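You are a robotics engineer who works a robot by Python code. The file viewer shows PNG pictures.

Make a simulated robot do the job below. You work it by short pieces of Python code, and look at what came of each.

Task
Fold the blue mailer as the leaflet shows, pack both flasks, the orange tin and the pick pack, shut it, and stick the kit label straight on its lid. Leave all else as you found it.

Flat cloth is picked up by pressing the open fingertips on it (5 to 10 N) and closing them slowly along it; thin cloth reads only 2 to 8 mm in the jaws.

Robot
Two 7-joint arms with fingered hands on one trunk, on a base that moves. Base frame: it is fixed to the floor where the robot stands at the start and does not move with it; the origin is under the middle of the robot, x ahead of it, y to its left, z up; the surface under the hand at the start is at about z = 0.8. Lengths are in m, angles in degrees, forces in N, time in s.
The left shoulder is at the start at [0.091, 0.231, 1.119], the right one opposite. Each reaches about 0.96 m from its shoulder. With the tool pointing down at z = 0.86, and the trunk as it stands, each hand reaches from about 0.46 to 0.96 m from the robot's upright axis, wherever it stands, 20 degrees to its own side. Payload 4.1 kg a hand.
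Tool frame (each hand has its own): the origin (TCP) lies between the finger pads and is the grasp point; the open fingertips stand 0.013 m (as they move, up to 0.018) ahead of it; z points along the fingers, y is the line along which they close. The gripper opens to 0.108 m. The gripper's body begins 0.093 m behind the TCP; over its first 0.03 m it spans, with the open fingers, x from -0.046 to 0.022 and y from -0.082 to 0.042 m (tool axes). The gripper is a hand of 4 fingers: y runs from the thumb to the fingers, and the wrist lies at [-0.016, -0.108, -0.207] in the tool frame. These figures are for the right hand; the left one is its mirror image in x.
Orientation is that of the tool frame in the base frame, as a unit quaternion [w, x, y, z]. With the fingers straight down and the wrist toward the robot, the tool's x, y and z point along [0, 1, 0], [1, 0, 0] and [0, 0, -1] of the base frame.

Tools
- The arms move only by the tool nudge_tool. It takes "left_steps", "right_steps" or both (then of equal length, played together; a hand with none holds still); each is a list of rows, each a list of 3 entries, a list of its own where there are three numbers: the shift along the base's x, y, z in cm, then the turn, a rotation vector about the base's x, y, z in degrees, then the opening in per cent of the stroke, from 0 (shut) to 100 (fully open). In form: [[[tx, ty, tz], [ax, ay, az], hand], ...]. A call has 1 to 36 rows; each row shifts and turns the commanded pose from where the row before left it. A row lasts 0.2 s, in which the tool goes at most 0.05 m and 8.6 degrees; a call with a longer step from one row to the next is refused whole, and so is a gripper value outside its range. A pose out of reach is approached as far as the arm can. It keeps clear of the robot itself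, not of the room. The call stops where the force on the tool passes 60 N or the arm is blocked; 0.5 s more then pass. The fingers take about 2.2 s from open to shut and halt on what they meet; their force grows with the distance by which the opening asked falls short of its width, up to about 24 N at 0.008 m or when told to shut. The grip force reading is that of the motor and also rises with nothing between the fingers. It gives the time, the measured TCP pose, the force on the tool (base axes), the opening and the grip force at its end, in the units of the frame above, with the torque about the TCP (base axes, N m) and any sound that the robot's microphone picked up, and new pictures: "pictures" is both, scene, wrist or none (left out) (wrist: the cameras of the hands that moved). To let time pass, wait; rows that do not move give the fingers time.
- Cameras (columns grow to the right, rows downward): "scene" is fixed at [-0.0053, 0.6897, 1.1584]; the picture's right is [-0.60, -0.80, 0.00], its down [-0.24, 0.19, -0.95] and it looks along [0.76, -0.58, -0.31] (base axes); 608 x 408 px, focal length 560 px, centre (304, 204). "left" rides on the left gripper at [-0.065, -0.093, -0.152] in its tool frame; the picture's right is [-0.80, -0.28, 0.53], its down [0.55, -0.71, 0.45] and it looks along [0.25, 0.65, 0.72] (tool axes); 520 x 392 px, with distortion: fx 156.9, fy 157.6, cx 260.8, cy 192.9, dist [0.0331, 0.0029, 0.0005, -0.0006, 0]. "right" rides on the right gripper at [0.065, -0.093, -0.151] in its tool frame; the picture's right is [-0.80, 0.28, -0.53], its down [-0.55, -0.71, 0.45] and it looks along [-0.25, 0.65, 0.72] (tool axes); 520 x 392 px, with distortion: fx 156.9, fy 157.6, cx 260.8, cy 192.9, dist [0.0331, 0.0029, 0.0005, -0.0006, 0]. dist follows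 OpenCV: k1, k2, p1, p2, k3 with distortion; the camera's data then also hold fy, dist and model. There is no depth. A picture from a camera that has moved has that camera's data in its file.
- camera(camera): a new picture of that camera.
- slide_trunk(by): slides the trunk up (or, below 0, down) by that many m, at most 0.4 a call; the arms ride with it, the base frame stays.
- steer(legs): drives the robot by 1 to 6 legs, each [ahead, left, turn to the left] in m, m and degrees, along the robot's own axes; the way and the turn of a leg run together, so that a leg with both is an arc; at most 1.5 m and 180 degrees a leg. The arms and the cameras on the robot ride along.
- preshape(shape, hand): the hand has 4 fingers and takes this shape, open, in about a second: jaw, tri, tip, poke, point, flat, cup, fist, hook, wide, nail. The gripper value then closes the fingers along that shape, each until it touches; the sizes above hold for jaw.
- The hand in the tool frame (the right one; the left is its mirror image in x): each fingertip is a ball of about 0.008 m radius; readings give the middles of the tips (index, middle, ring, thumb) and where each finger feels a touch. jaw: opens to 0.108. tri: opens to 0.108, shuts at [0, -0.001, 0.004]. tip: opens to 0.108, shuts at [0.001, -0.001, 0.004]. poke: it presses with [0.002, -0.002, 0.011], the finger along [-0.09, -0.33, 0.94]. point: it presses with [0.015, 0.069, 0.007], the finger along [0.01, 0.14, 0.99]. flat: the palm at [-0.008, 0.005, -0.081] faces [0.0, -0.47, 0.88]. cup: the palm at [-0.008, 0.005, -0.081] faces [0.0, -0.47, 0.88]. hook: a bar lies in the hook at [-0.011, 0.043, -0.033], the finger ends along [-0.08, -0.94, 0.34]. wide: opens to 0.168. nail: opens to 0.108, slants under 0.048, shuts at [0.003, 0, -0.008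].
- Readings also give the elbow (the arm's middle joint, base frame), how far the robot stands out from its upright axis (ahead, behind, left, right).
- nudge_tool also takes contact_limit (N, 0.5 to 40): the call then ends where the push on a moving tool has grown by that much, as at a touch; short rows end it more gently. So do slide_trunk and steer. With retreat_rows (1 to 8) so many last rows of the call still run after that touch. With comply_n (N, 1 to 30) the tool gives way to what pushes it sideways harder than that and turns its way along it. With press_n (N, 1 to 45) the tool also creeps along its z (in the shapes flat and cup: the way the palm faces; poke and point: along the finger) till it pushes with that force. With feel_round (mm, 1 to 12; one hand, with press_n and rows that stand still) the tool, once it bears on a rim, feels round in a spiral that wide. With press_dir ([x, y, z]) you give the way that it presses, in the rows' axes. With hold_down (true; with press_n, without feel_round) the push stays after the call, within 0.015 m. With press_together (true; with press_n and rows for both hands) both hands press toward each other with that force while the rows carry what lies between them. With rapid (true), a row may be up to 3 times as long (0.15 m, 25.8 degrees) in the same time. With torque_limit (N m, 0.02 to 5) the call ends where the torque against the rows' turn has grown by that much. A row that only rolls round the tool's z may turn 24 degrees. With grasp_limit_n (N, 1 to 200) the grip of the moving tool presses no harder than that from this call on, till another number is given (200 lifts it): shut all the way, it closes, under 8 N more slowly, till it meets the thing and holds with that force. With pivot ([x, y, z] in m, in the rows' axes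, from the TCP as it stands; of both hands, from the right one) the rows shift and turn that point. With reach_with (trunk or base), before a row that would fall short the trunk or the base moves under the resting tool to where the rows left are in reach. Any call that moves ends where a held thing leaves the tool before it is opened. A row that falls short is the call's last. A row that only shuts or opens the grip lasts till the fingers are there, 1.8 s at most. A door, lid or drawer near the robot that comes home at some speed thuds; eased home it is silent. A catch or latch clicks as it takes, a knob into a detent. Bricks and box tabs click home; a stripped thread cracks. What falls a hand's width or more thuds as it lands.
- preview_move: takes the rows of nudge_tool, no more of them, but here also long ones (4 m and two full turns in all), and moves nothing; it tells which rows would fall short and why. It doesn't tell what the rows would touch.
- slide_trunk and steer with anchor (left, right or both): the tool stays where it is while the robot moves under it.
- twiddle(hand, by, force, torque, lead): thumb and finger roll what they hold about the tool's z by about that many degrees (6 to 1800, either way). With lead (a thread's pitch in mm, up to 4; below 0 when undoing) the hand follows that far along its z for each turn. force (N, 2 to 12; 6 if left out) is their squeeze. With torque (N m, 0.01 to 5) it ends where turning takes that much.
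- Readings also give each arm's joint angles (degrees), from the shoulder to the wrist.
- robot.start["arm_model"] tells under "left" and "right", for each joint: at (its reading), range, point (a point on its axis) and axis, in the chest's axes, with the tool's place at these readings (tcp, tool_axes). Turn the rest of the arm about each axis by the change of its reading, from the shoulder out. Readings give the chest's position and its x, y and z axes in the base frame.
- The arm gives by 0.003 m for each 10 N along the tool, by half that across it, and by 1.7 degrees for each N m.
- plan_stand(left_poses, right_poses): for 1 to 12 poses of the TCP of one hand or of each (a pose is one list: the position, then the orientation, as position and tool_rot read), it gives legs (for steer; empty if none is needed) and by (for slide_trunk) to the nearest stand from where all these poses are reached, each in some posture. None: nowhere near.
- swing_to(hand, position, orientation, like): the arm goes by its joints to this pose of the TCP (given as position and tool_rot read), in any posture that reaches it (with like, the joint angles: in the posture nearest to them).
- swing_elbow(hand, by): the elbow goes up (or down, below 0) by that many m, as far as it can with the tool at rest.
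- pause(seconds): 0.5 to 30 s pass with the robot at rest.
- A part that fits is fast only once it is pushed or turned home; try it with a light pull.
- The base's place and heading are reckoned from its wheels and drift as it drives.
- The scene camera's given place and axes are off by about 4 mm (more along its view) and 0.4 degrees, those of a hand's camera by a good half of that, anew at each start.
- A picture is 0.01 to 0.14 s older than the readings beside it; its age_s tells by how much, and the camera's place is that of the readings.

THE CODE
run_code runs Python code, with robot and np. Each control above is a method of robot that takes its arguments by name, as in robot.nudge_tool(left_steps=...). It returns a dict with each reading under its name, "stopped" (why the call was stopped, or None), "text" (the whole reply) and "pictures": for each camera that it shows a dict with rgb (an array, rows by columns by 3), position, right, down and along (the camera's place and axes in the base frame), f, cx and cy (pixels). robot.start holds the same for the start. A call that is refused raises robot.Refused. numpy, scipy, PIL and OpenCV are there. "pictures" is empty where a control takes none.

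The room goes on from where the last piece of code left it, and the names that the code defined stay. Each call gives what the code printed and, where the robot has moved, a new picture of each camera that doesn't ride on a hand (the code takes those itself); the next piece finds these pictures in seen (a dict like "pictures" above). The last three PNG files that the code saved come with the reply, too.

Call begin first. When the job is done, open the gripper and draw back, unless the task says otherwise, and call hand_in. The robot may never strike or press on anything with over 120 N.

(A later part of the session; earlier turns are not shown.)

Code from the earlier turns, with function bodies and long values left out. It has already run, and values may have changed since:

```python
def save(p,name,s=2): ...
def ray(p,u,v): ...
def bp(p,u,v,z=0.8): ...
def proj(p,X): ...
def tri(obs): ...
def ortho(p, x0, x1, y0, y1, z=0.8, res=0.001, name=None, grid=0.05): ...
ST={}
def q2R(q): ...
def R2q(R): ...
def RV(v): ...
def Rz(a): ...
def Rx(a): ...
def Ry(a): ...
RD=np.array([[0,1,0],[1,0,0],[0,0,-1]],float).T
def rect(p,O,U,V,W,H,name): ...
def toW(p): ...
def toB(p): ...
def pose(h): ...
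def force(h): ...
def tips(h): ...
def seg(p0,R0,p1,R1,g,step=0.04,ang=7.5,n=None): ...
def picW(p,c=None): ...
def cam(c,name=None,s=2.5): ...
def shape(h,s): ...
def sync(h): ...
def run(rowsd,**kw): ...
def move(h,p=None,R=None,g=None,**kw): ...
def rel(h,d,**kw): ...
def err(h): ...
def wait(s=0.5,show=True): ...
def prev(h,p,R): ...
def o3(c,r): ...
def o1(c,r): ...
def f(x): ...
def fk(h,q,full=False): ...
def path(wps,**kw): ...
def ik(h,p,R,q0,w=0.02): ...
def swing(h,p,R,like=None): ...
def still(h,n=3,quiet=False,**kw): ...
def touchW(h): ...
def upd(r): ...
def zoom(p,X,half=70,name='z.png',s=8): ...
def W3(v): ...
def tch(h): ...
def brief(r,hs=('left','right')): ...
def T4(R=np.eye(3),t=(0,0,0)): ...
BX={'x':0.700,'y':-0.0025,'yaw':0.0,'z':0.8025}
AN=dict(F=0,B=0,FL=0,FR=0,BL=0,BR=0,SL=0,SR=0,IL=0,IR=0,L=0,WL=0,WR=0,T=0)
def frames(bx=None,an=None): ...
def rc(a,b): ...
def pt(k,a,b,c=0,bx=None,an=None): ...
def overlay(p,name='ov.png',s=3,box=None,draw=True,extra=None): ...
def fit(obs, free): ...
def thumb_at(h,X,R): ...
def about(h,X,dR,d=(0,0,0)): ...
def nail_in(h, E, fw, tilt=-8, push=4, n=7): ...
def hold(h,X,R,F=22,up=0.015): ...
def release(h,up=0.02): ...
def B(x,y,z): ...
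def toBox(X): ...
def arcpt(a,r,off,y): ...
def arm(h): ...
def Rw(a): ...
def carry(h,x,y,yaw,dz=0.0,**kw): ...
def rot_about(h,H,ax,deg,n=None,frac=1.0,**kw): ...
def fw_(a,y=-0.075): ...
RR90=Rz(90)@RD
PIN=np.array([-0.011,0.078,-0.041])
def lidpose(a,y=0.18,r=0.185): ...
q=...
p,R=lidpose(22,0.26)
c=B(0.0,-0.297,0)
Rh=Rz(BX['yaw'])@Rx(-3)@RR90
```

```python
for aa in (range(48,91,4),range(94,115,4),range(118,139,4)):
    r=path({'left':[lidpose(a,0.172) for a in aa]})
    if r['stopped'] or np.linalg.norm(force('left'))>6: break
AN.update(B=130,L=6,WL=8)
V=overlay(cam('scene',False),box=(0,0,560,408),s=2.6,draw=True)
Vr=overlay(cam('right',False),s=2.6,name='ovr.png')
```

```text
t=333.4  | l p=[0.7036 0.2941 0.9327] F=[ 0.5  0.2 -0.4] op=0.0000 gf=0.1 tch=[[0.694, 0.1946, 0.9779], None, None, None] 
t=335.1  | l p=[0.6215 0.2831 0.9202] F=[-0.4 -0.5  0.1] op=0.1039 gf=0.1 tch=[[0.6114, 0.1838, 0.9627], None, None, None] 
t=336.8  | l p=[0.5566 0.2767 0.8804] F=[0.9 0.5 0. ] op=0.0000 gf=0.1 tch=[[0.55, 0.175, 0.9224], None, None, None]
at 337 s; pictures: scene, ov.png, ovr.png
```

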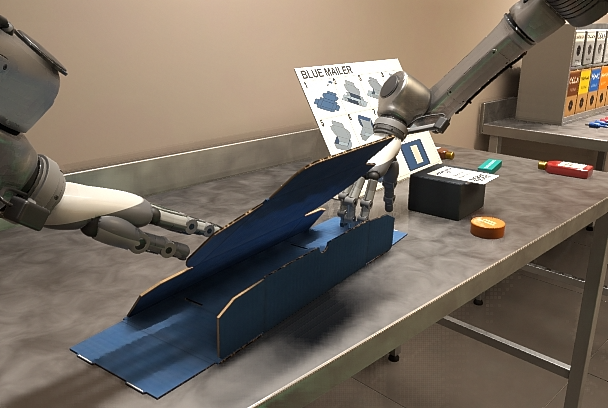

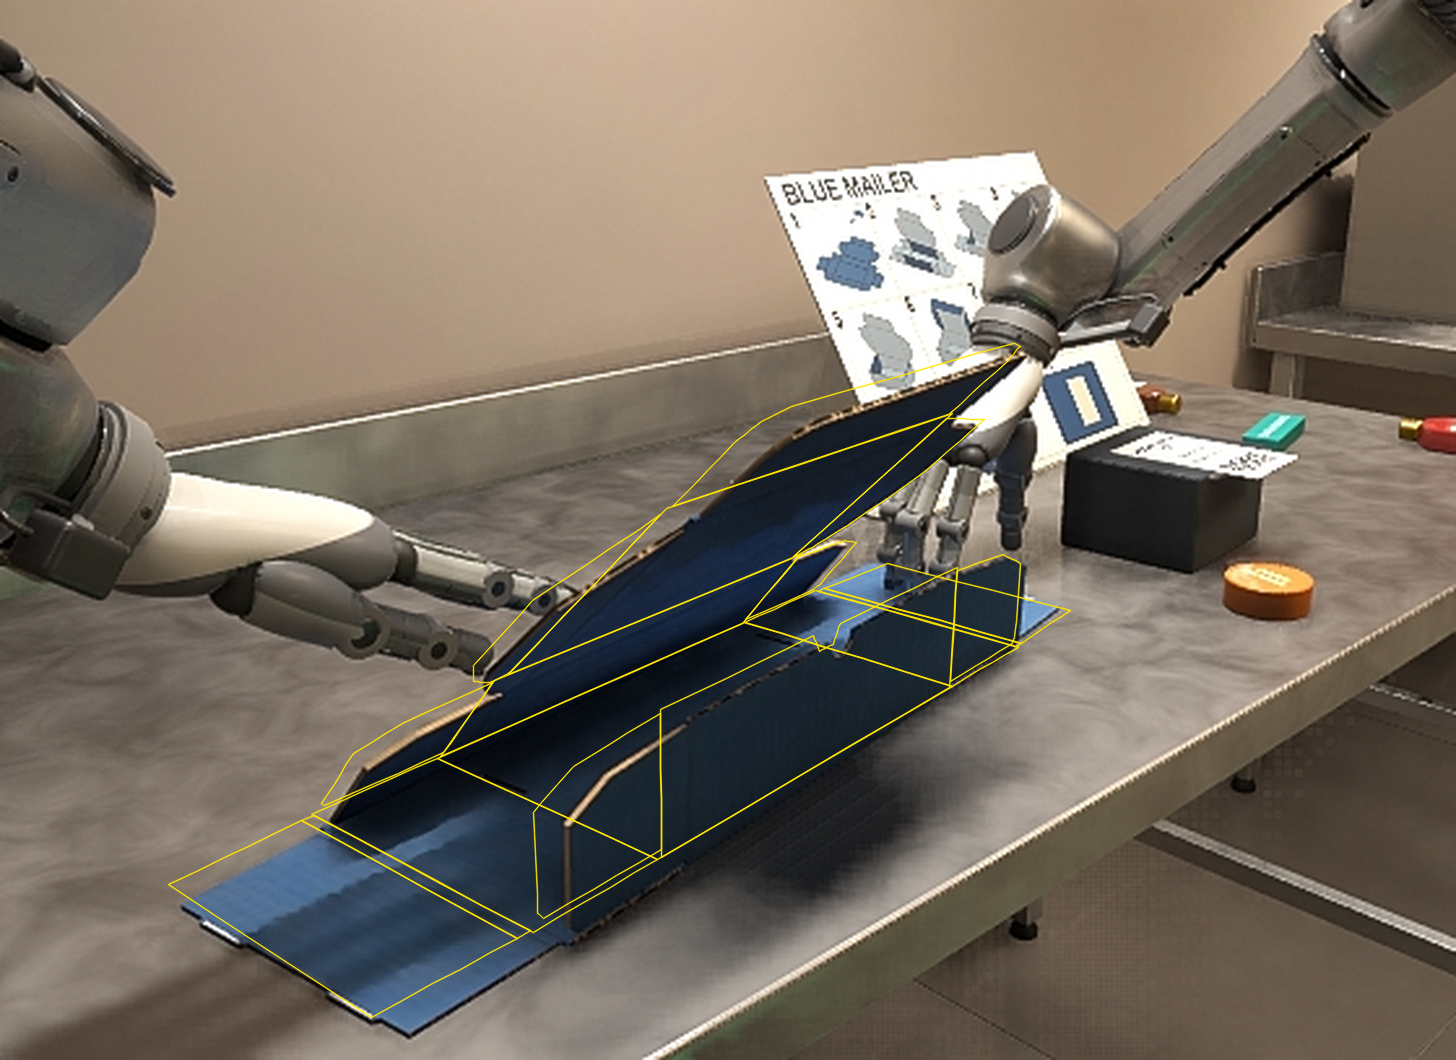

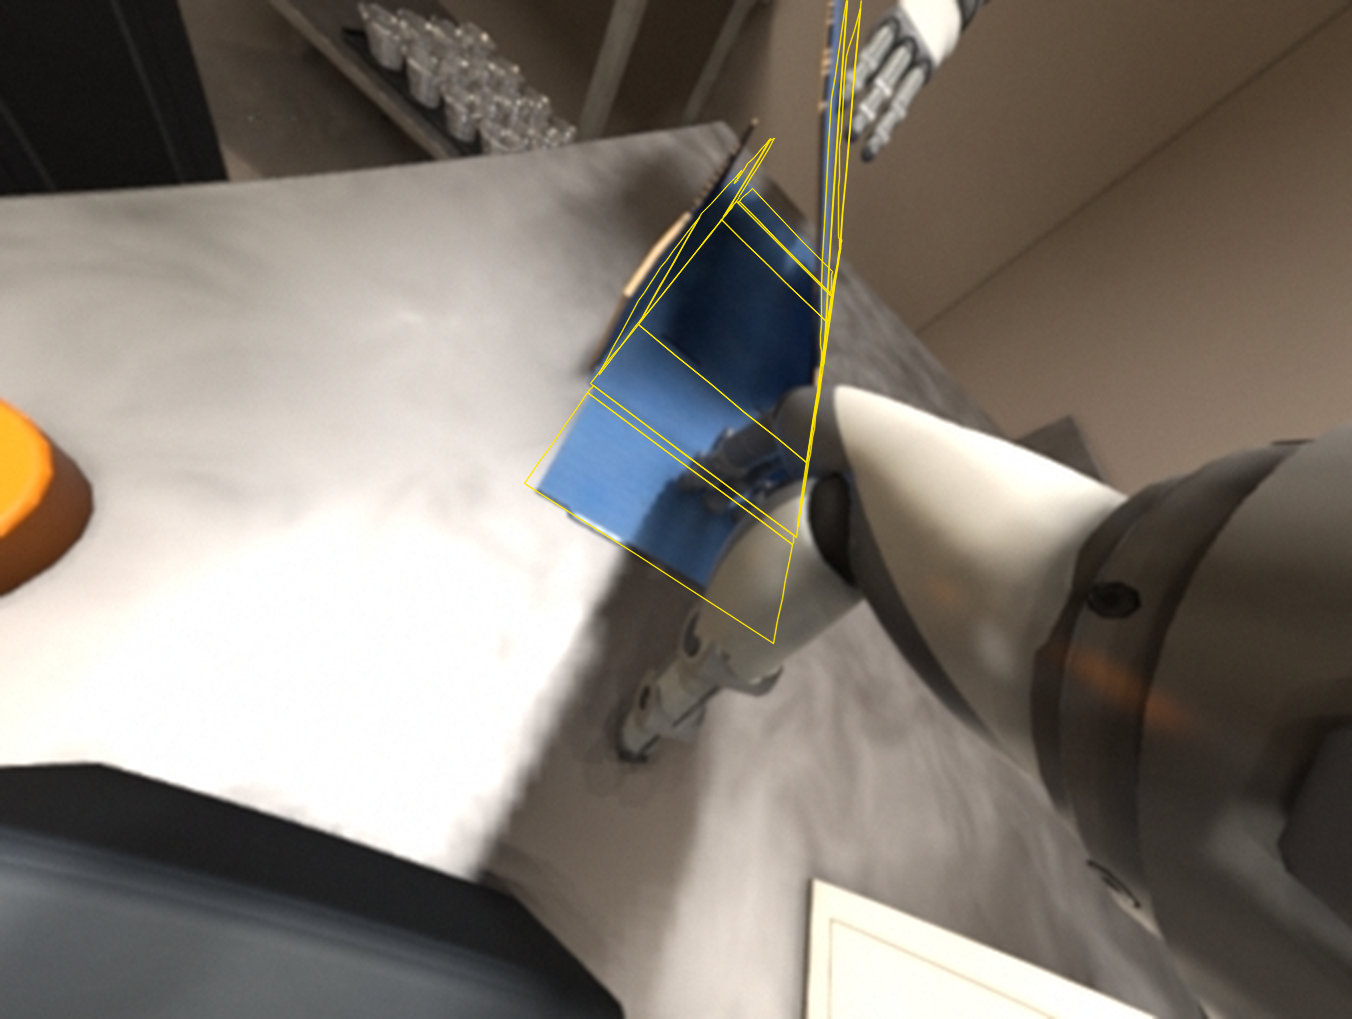

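```python
fit([(V,'IL',.071,.0755,411,1033),(V,'IL',.071,-.0755,181,906),(V,'FL',.076,.057,568,823),(V,'IR',.071,-.0755,1066,610),(V,'BL',.076,-.057,362,770),(V,'L',.158,.114,688,520),(V,'F',.076,-.123,686,722)],['x','y','yaw','B','L','F'])
path({'left':[lidpose(a,0.172) for a in range(132,71,-6)]})
AN.update(B=88,L=2,WL=0)
V=overlay(cam('scene',False),box=(0,0,560,408),s=2.6,draw=True)
```

```text
{'x': 609.1, 'y': 41.7, 'yaw': 9.2, 'B': 129.5, 'L': 7.4, 'F': 86.7} res [-1.8  1.5 -0.5  0.1 -0.5  0.8 -0.9 -0.7  1.5 -1.4  1.5 -1.   0.7 -1.4]
t=339.5  | l p=[0.73   0.3054 0.9184] F=[ 0.2 -0.  -0.2] op=0.1039 gf=0.1
at 340 s; pictures: scene, ov.png
```

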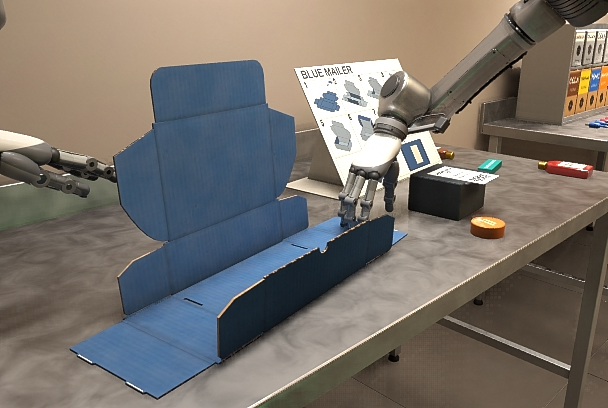

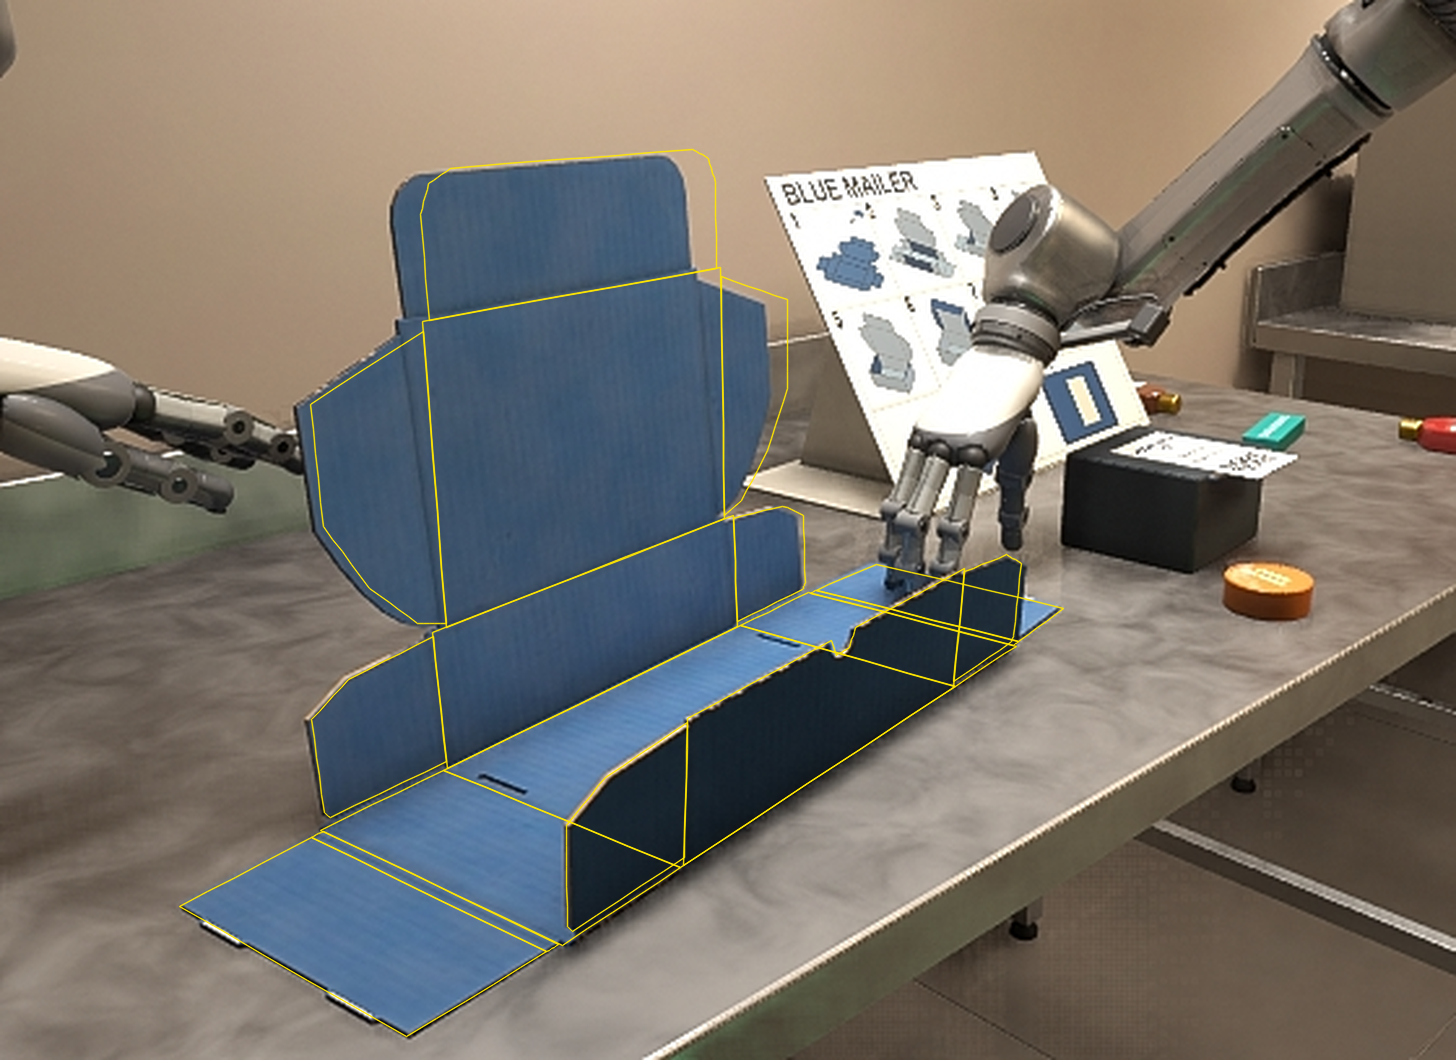

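```python
AN.update(B=85,L=0.5,F=87.5)
release('right',0.11)
c=B(-0.005,-0.055,0); Rh=Rz(BX['yaw'])@Rx(1.0)@RR90
move('right',[c[0],c[1],0.94],Rh)
hold('right',c,Rh,18)
def bearpose(h,phi,r=0.058):
    sg=1 if h=='left' else -1
    yaw=np.interp(phi,[60,90,135],[-90,-72,-30])*sg; R=Rz(BX['yaw']+yaw)@Ry(10)@RD
    t=np.radians(phi); X=B(0.084-r*np.sin(t)+0.010*np.cos(t),sg*(0.123+r*np.cos(t)+0.010*np.sin(t)),0.04)
    return X-R@(np.array([-0.0117*sg,0.1033,-0.0251])),R
rel('left',[0.0,0.08,0.0])
p,R=bearpose('left',-12)
q=np.array(ST['left_joint angles'])
for a in(-12,30,60,90,135):
    q,e=ik('left',*bearpose('left',a),q); print(a,np.round(q),round(e,1))
move('left',p+[0,0.06,0.03],R)
move('left',p,R,contact_limit=4)
print(np.array(ST['left_fingertips']))
V=overlay(cam('scene',False),box=(0,0,560,408),s=2.6,draw=True)
```

```text
t=342.7  | r p=[ 0.6143 -0.0113  0.9375] F=[-0.1 -0.5 -0.5] op=0.1039 gf=0.1 
t=347.3  | r p=[ 0.6159 -0.0113  0.813 ] F=[-1.1 -2.5 14.9] op=0.1040 gf=0.1 tch=[None, [0.6163, 0.0527, 0.8026], None, [0.6334, -0.0724, 0.8032]] 
t=348.5  | l p=[0.7329 0.3839 0.9176] F=[ 0.6 -0.5  0.2] op=0.1039 gf=0.1 
-12 [ 63.  57. -76.  74. 111. -56. -62.] 0.0
30 [ 62.  63. -78.  87. 108. -51. -55.] 0.0
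60 [ 62.  65. -80.  94. 104. -48. -49.] 0.0
90 [ 55.  68. -78. 110.  78. -42.  -9.] 0.0
135 [ 39.  56. -65. 124.  34. -69.  57.] 0.0
t=349.6  | l p=[0.6819 0.4022 0.8609] F=[-0.4 -0.1 -0.3] op=0.1039 gf=0.0 
t=352.7  | l p=[0.6829 0.339  0.8301] F=[-0.4  0.1  0.2] op=0.1039 gf=0.0 
[[-0.0125  0.1031 -0.027 ]
 [ 0.0125  0.116  -0.0208]
 [ 0.0353  0.1021 -0.022 ]
 [-0.0143  0.0541 -0.0311]]
at 353 s; pictures: scene, ov.png
```

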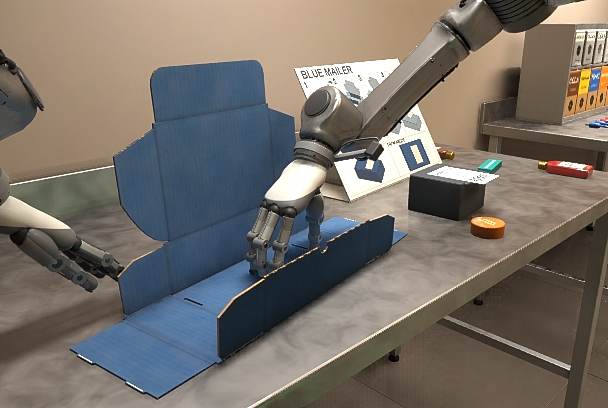

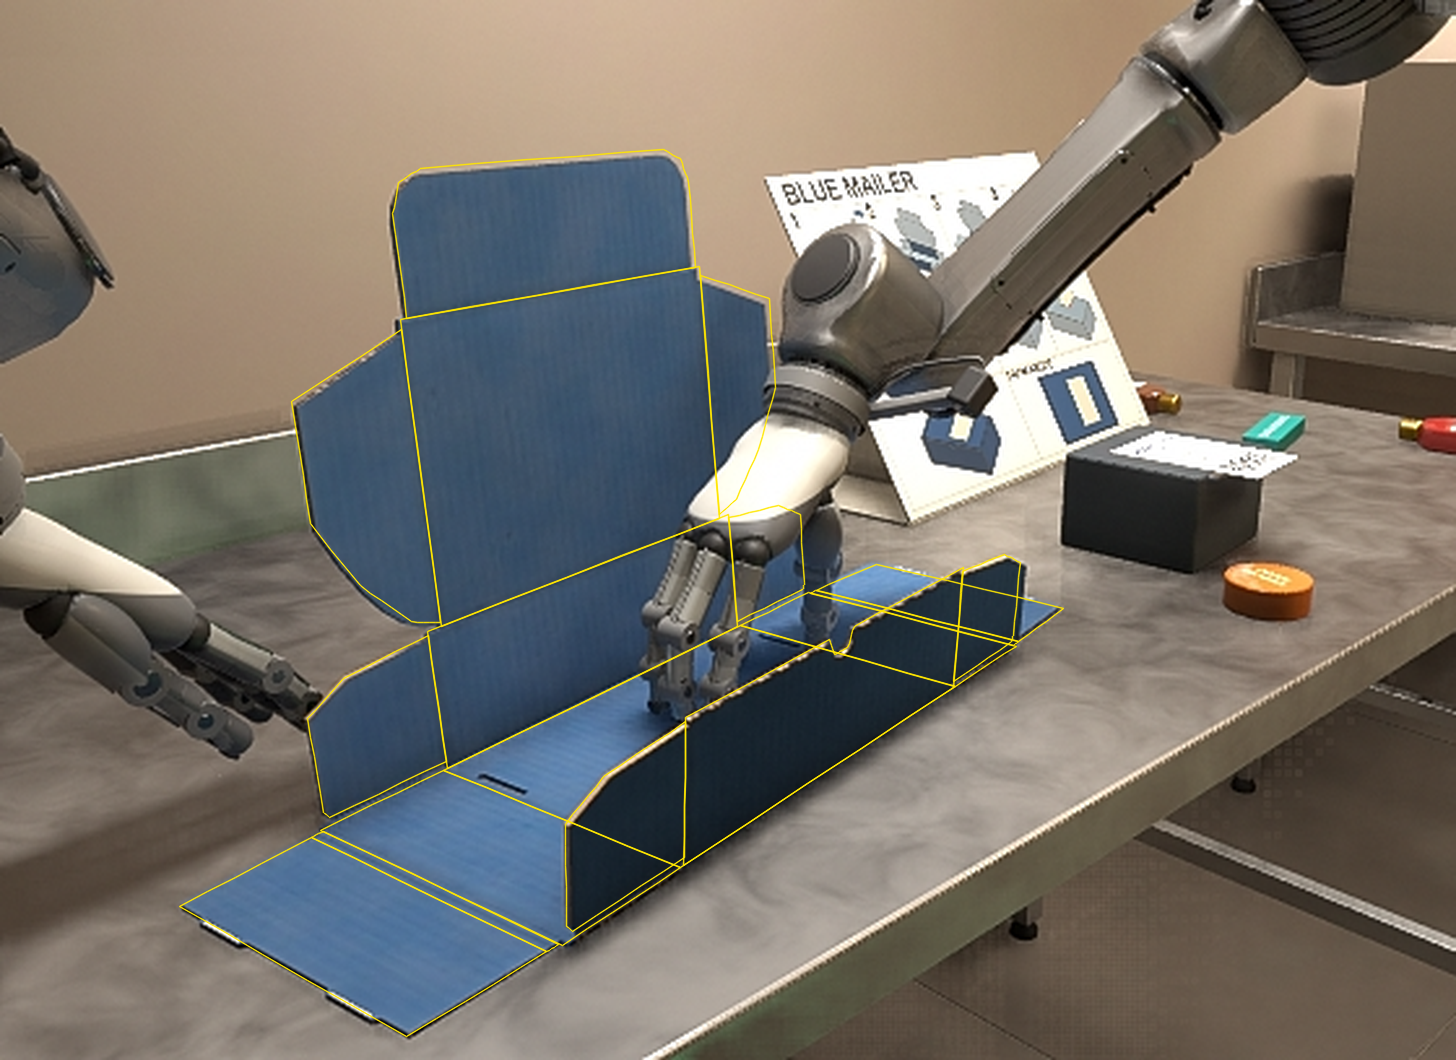

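```python
def sweep(h,fn,stages,lim=6):
    for aa in stages:
        r=path({h:[fn(a) for a in aa]})
        if r['stopped'] or np.linalg.norm(force(h))>lim or 'out of reach' in r['text']: print('HALT'); return False
    return True
sweep('left',lambda a:bearpose('left',a),(range(-6,31,6),range(36,61,6),range(65,91,5),range(94,111,4),range(114,127,4)))
AN.update(BL=135)
V=overlay(cam('scene',False),box=(0,0,560,408),s=2.6,draw=True)
Vl=overlay(cam('left',False),s=2.6,name='ovl.png')
```

```text
t=357.3  | l p=[0.6418 0.3335 0.8312] F=[1.5 0.8 0.7] op=0.1039 gf=0.1 tch=[[0.6433, 0.2187, 0.8369], None, None, None] 
t=358.8  | l p=[0.617  0.3112 0.8315] F=[-0.2  0.9  0.3] op=0.0000 gf=0.1 tch=[[0.6177, 0.1956, 0.8376], None, None, None] 
t=360.6  | l p=[0.5781 0.275  0.8337] F=[-0.   2.1  1.4] op=0.1038 gf=0.0 tch=[None, [0.6413, 0.1691, 0.8312], None, None] 
t=362.3  | l p=[0.5496 0.2362 0.8327] F=[-0.3  1.6  0.6] op=0.1038 gf=0.0 tch=[None, [0.645, 0.154, 0.831], None, None] 
t=363.6  | l p=[0.5387 0.2009 0.8322] F=[0.  1.6 1. ] op=0.1038 gf=0.0 tch=[None, [0.6532, 0.1458, 0.8343], None, None]
at 365 s; pictures: scene, ov.png, ovl.png
```

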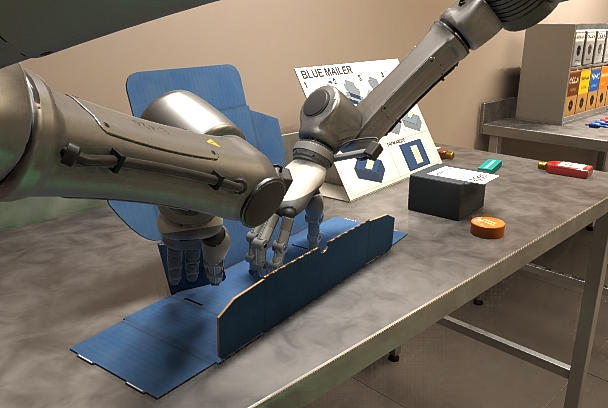

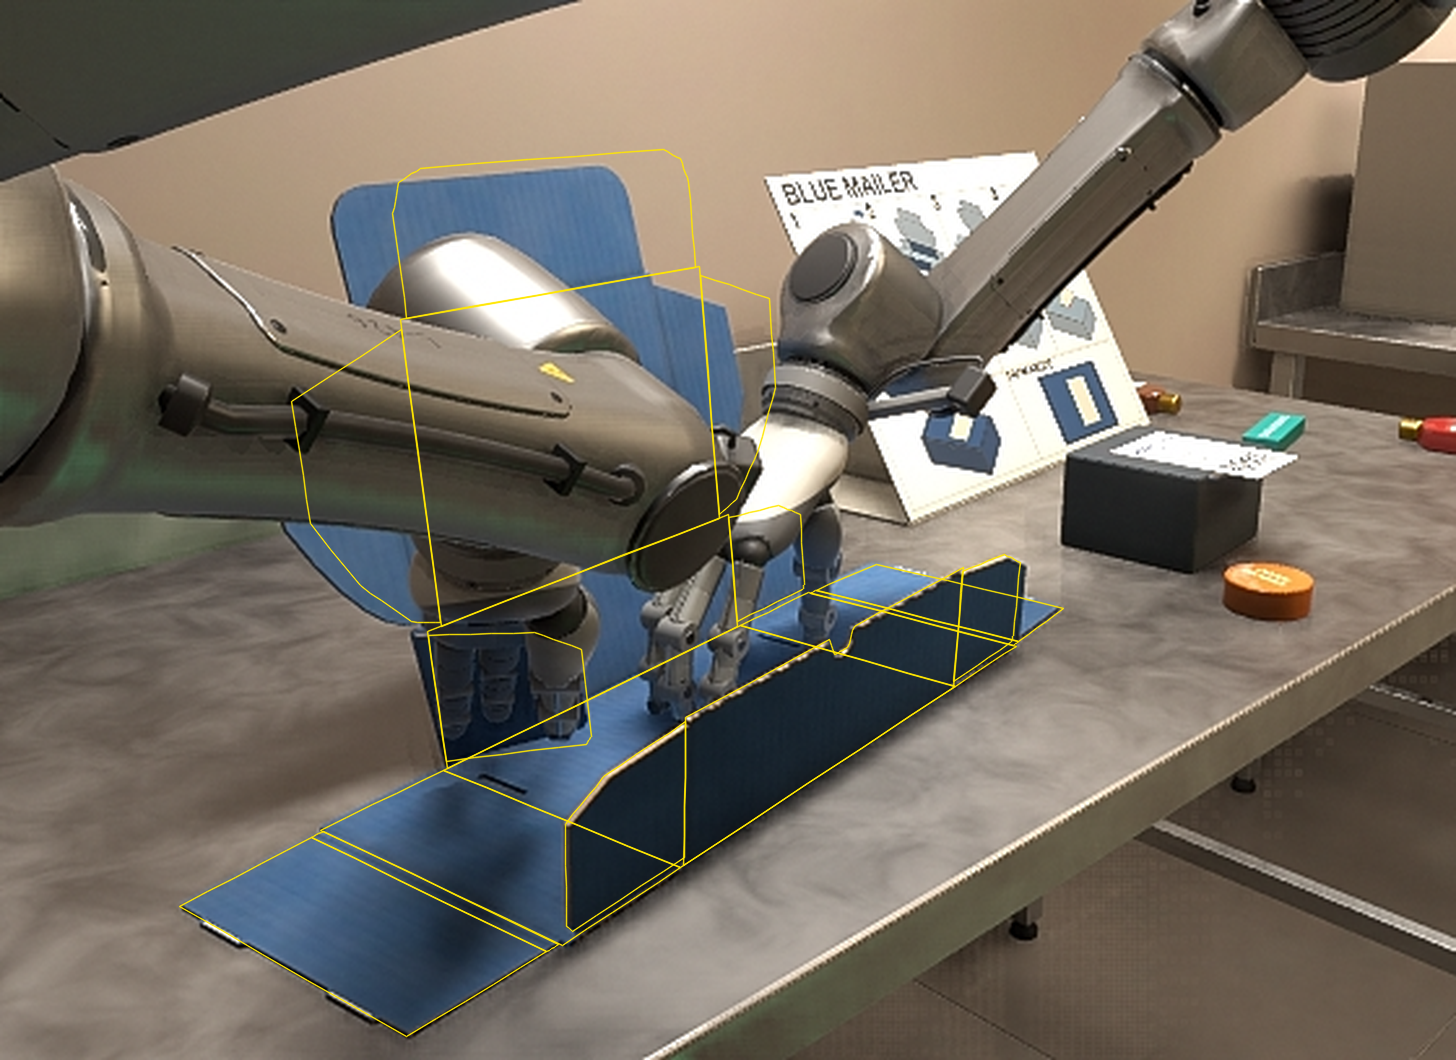

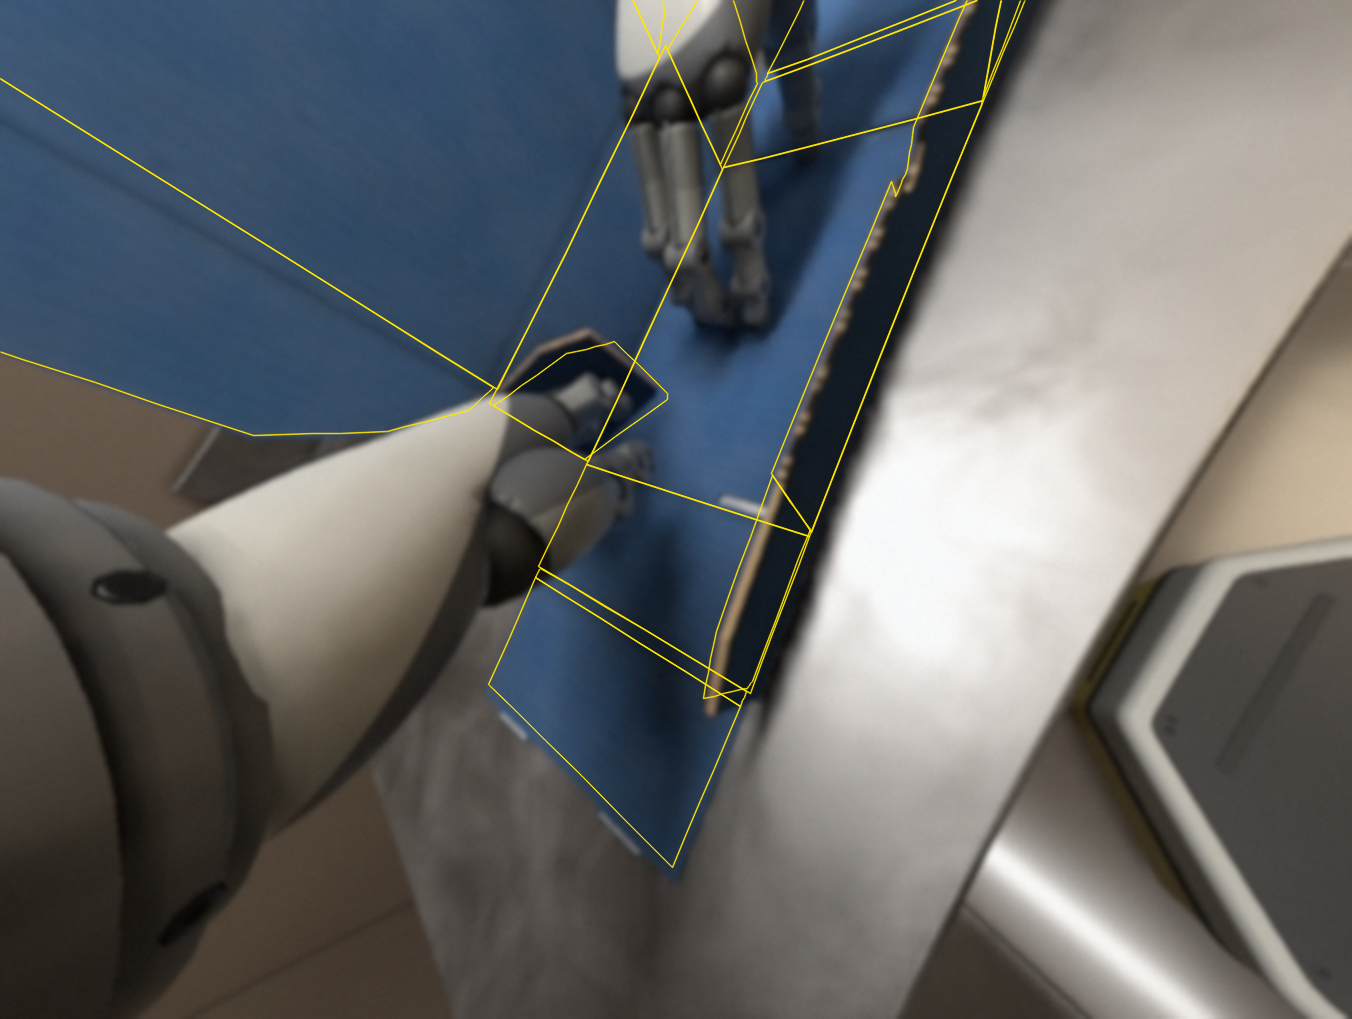

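```python
path({'left':[bearpose('left',a) for a in (118,110,100,90,80,70)]})
rel('left',[0,0.04,0.09])
shape('left','poke')
AN.update(BL=90)
V=overlay(cam('scene',False),box=(0,0,560,408),s=2.6,draw=True)
```

```text
t=369.4  | l p=[0.6038 0.2999 0.8315] F=[-0.2 -1.1  0.2] op=0.1038 gf=0.0 
t=370.6  | l p=[0.6038 0.3388 0.9218] F=[-0.  -0.9  0.3] op=0.1038 gf=0.0 
t=371.6  | l p=[0.6026 0.3391 0.9223] F=[0.3 0.1 0.1] op=0.0003 gf=0.0 
[[-0.0016  0.0038  0.0036]
 [ 0.0101 -0.0028 -0.0444]
 [ 0.0268 -0.0072 -0.0541]
 [-0.0071  0.0004 -0.0416]]
at 372 s; pictures: scene, ov.png
```

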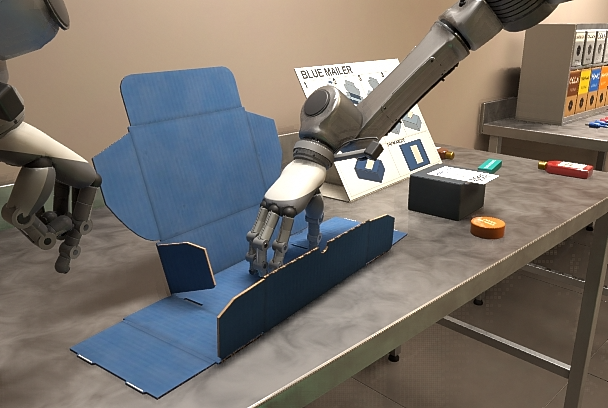

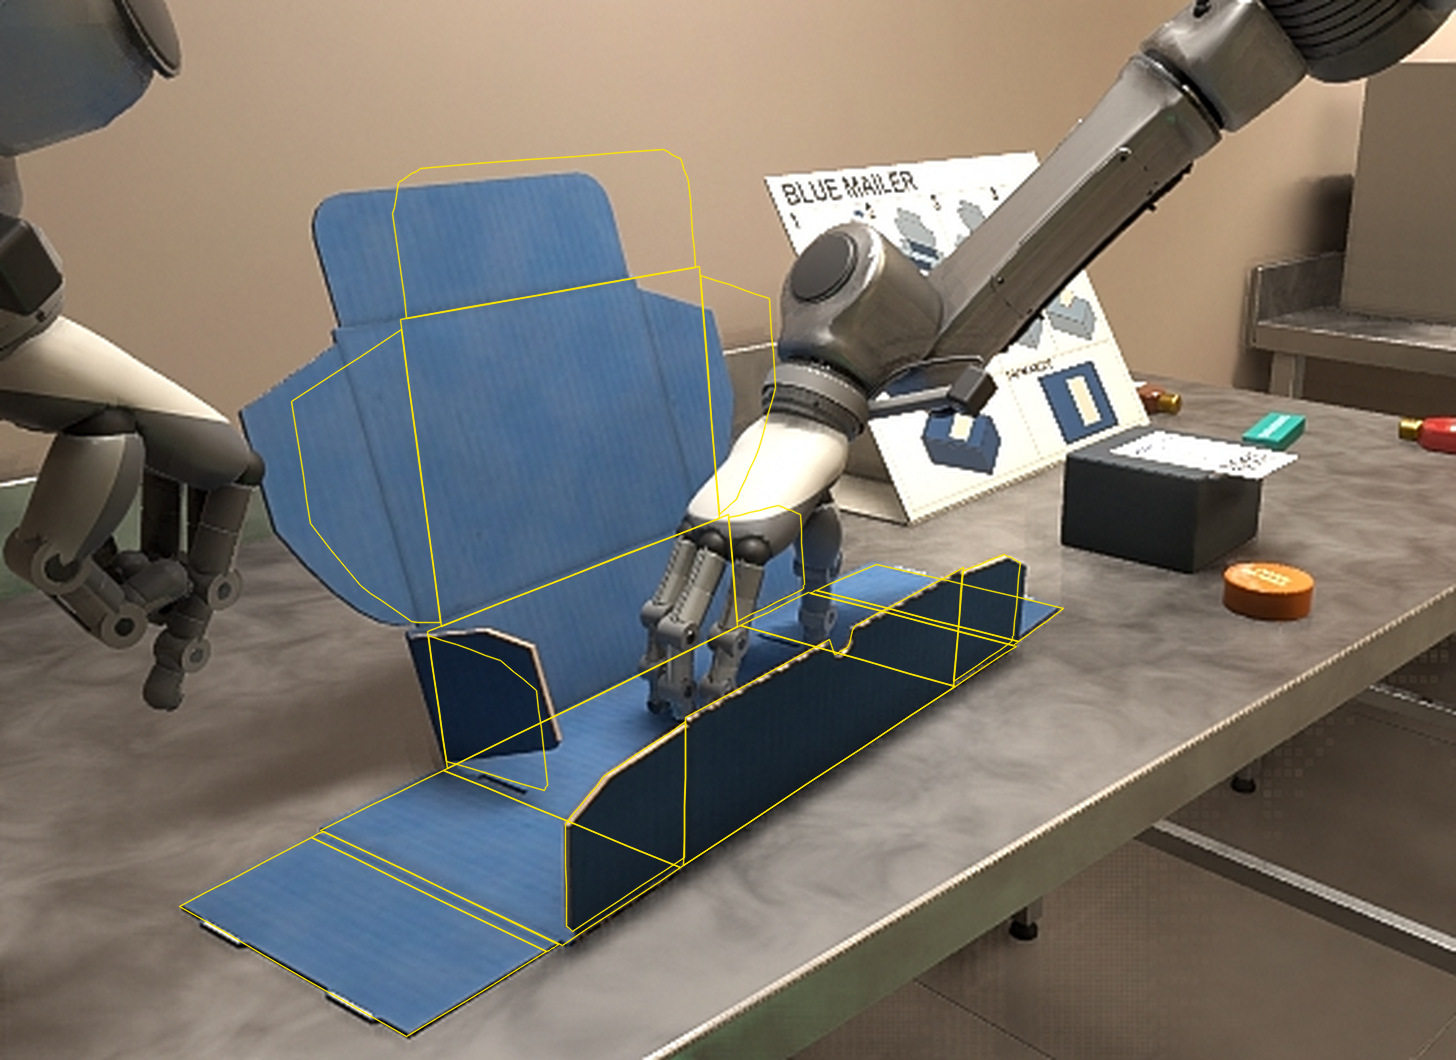

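```python
fit([(V,'BL',.076,-.057,533,646),(V,'BL',.076,-.008,560,742),(V,'L',.158,.114,333,330),(V,'L',.158,-.114,636,279),(V,'B',.076,.123,410,634)],['B','L','BL'])
def fearpose(h,phi,r=0.052,z=0.055):
    sg=1 if h=='left' else -1
    R=Rz(BX['yaw']-70*sg)@RD
    t=np.radians(phi); X=B(-0.083+r*np.sin(t)-0.011*np.cos(t),sg*(0.123+r*np.cos(t)+0.011*np.sin(t)),z)
    return X-R@np.array([-0.002*sg,0.002,0.0035]),R
p,R=fearpose('left',-15)
move('left',p+[0,0,0.06],R)
move('left',p,R,contact_limit=4)
sweep('left',lambda a:fearpose('left',a),(range(-6,31,6),range(36,61,6),range(66,91,6),range(96,121,6)))
AN.update(FL=125)
V=overlay(cam('scene',False),box=(0,0,560,408),s=2.6,draw=True)
Vr=overlay(cam('right',False),s=2.6,name='ovr.png')
```

```text
{'B': 72.7, 'L': -1.0, 'BL': 101.8} res [ 0.3  0.7 -0.2 -0.3  0.1 -0.3 -0.5 -0.9 -1.  -1.5]
t=375.9  | l p=[0.4764 0.1929 0.9159] F=[-0.5  0.3 -0.1] op=0.0003 gf=0.0 
t=379.0  | l p=[0.4748 0.1927 0.855 ] F=[-0.   0.7 -0.8] op=0.0003 gf=0.1 
t=380.9  | l p=[0.5171 0.2044 0.8574] F=[-5.   0.9  0.9] op=0.0003 gf=0.1 tch=[[0.5209, 0.2017, 0.8554], None, None, None] 
t=382.4  | l p=[0.5413 0.1934 0.8574] F=[-8.3  3.7  3.9] op=0.0003 gf=0.2 tch=[[0.5424, 0.1951, 0.8506], None, None, None] 
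HALT
at 384 s; pictures: scene, ov.png, ovr.png
```

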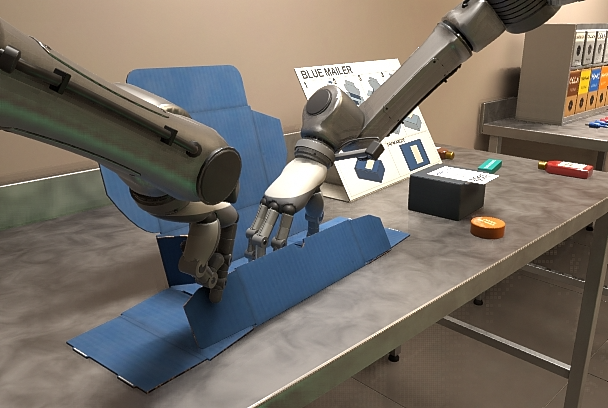

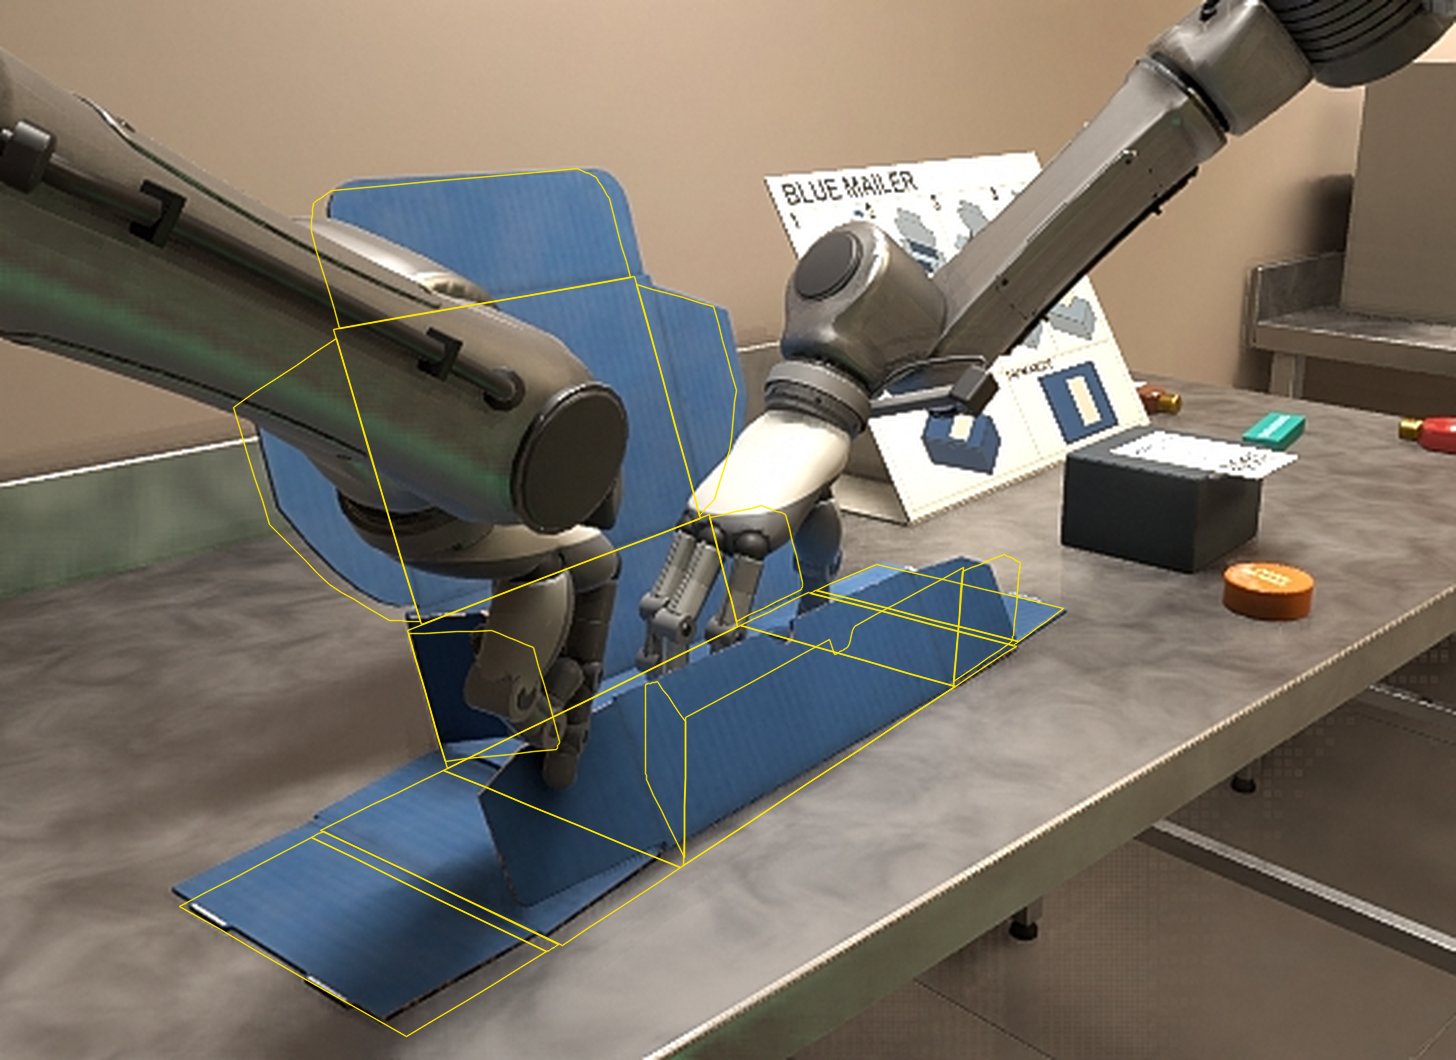

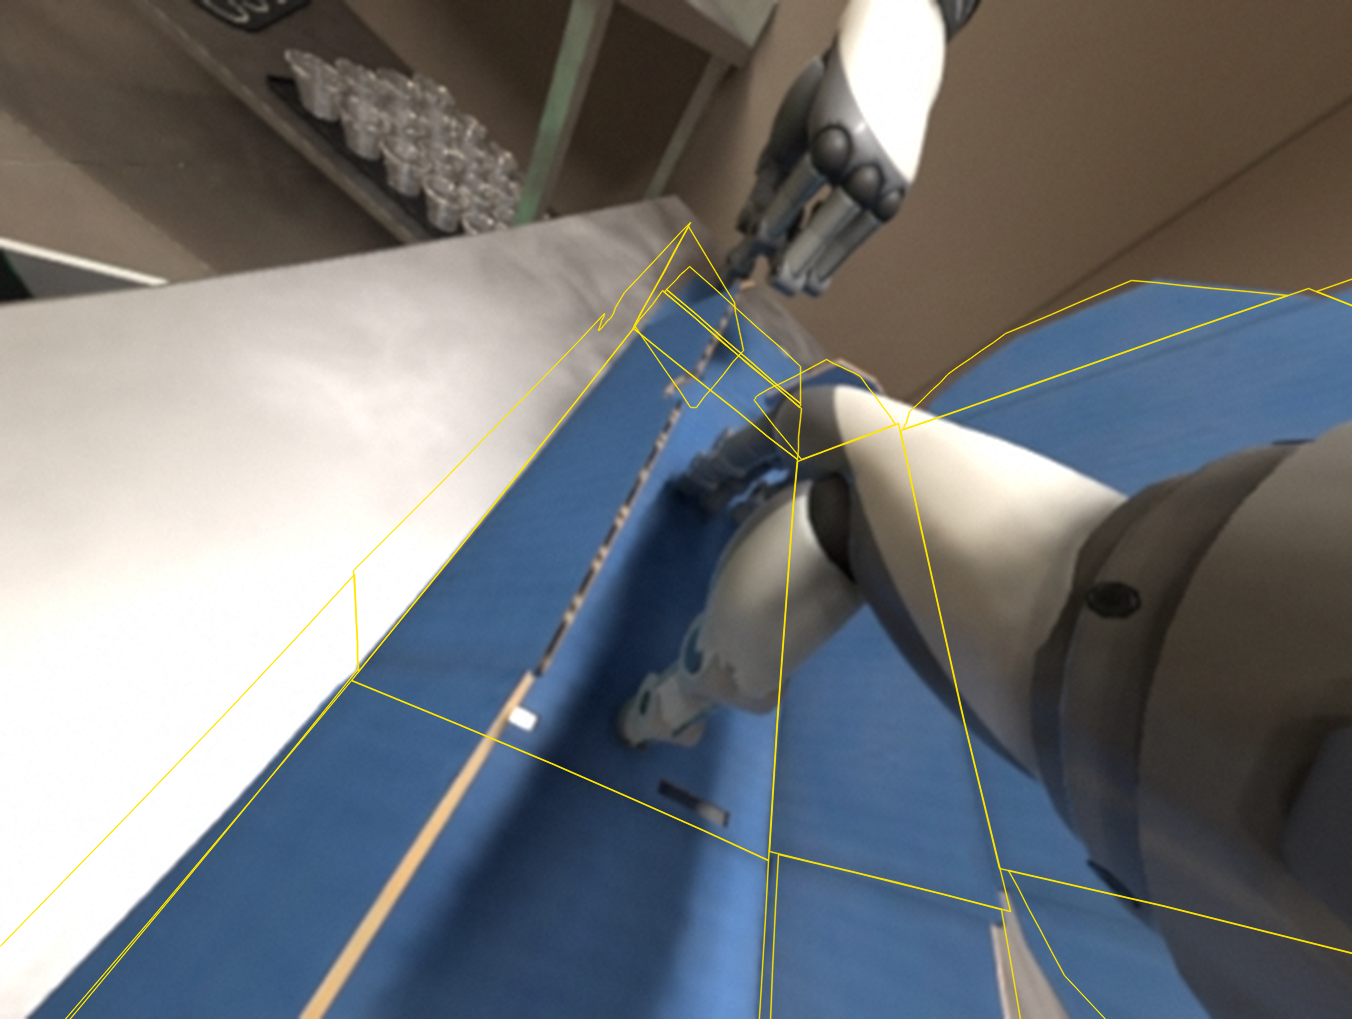

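```python
path({'left':[fearpose('left',a) for a in (50,40,30,20,10,0,-10,-20)]})
rel('left',[0,0.05,0.07])
shape('left','flat'); still('left',3,quiet=True)
AN.update(FL=5)
V=overlay(cam('scene',False),box=(0,0,560,408),s=2.6,draw=True)
print(np.array(ST['left_fingertips']))
```

```text
t=387.7  | l p=[0.4743 0.1898 0.8588] F=[-0.7  0.5 -0.1] op=0.0003 gf=0.1 
t=388.9  | l p=[0.4743 0.2385 0.9256] F=[0.6 0.6 0. ] op=0.0003 gf=0.1 
t=389.8  | l p=[0.4745 0.238  0.9254] F=[0.4 0.3 0.4] op=0.0003 gf=0.1 
[[-0.0105  0.102  -0.0228]
 [ 0.0128  0.1125 -0.0181]
 [ 0.0363  0.0979 -0.0184]
 [-0.0137  0.0522 -0.0279]]
[[-0.0127  0.1038 -0.0269]
 [ 0.0106  0.1147 -0.0204]
 [ 0.0355  0.1051 -0.026 ]
 [-0.0137  0.0545 -0.0299]]
at 391 s; pictures: scene, ov.png
```

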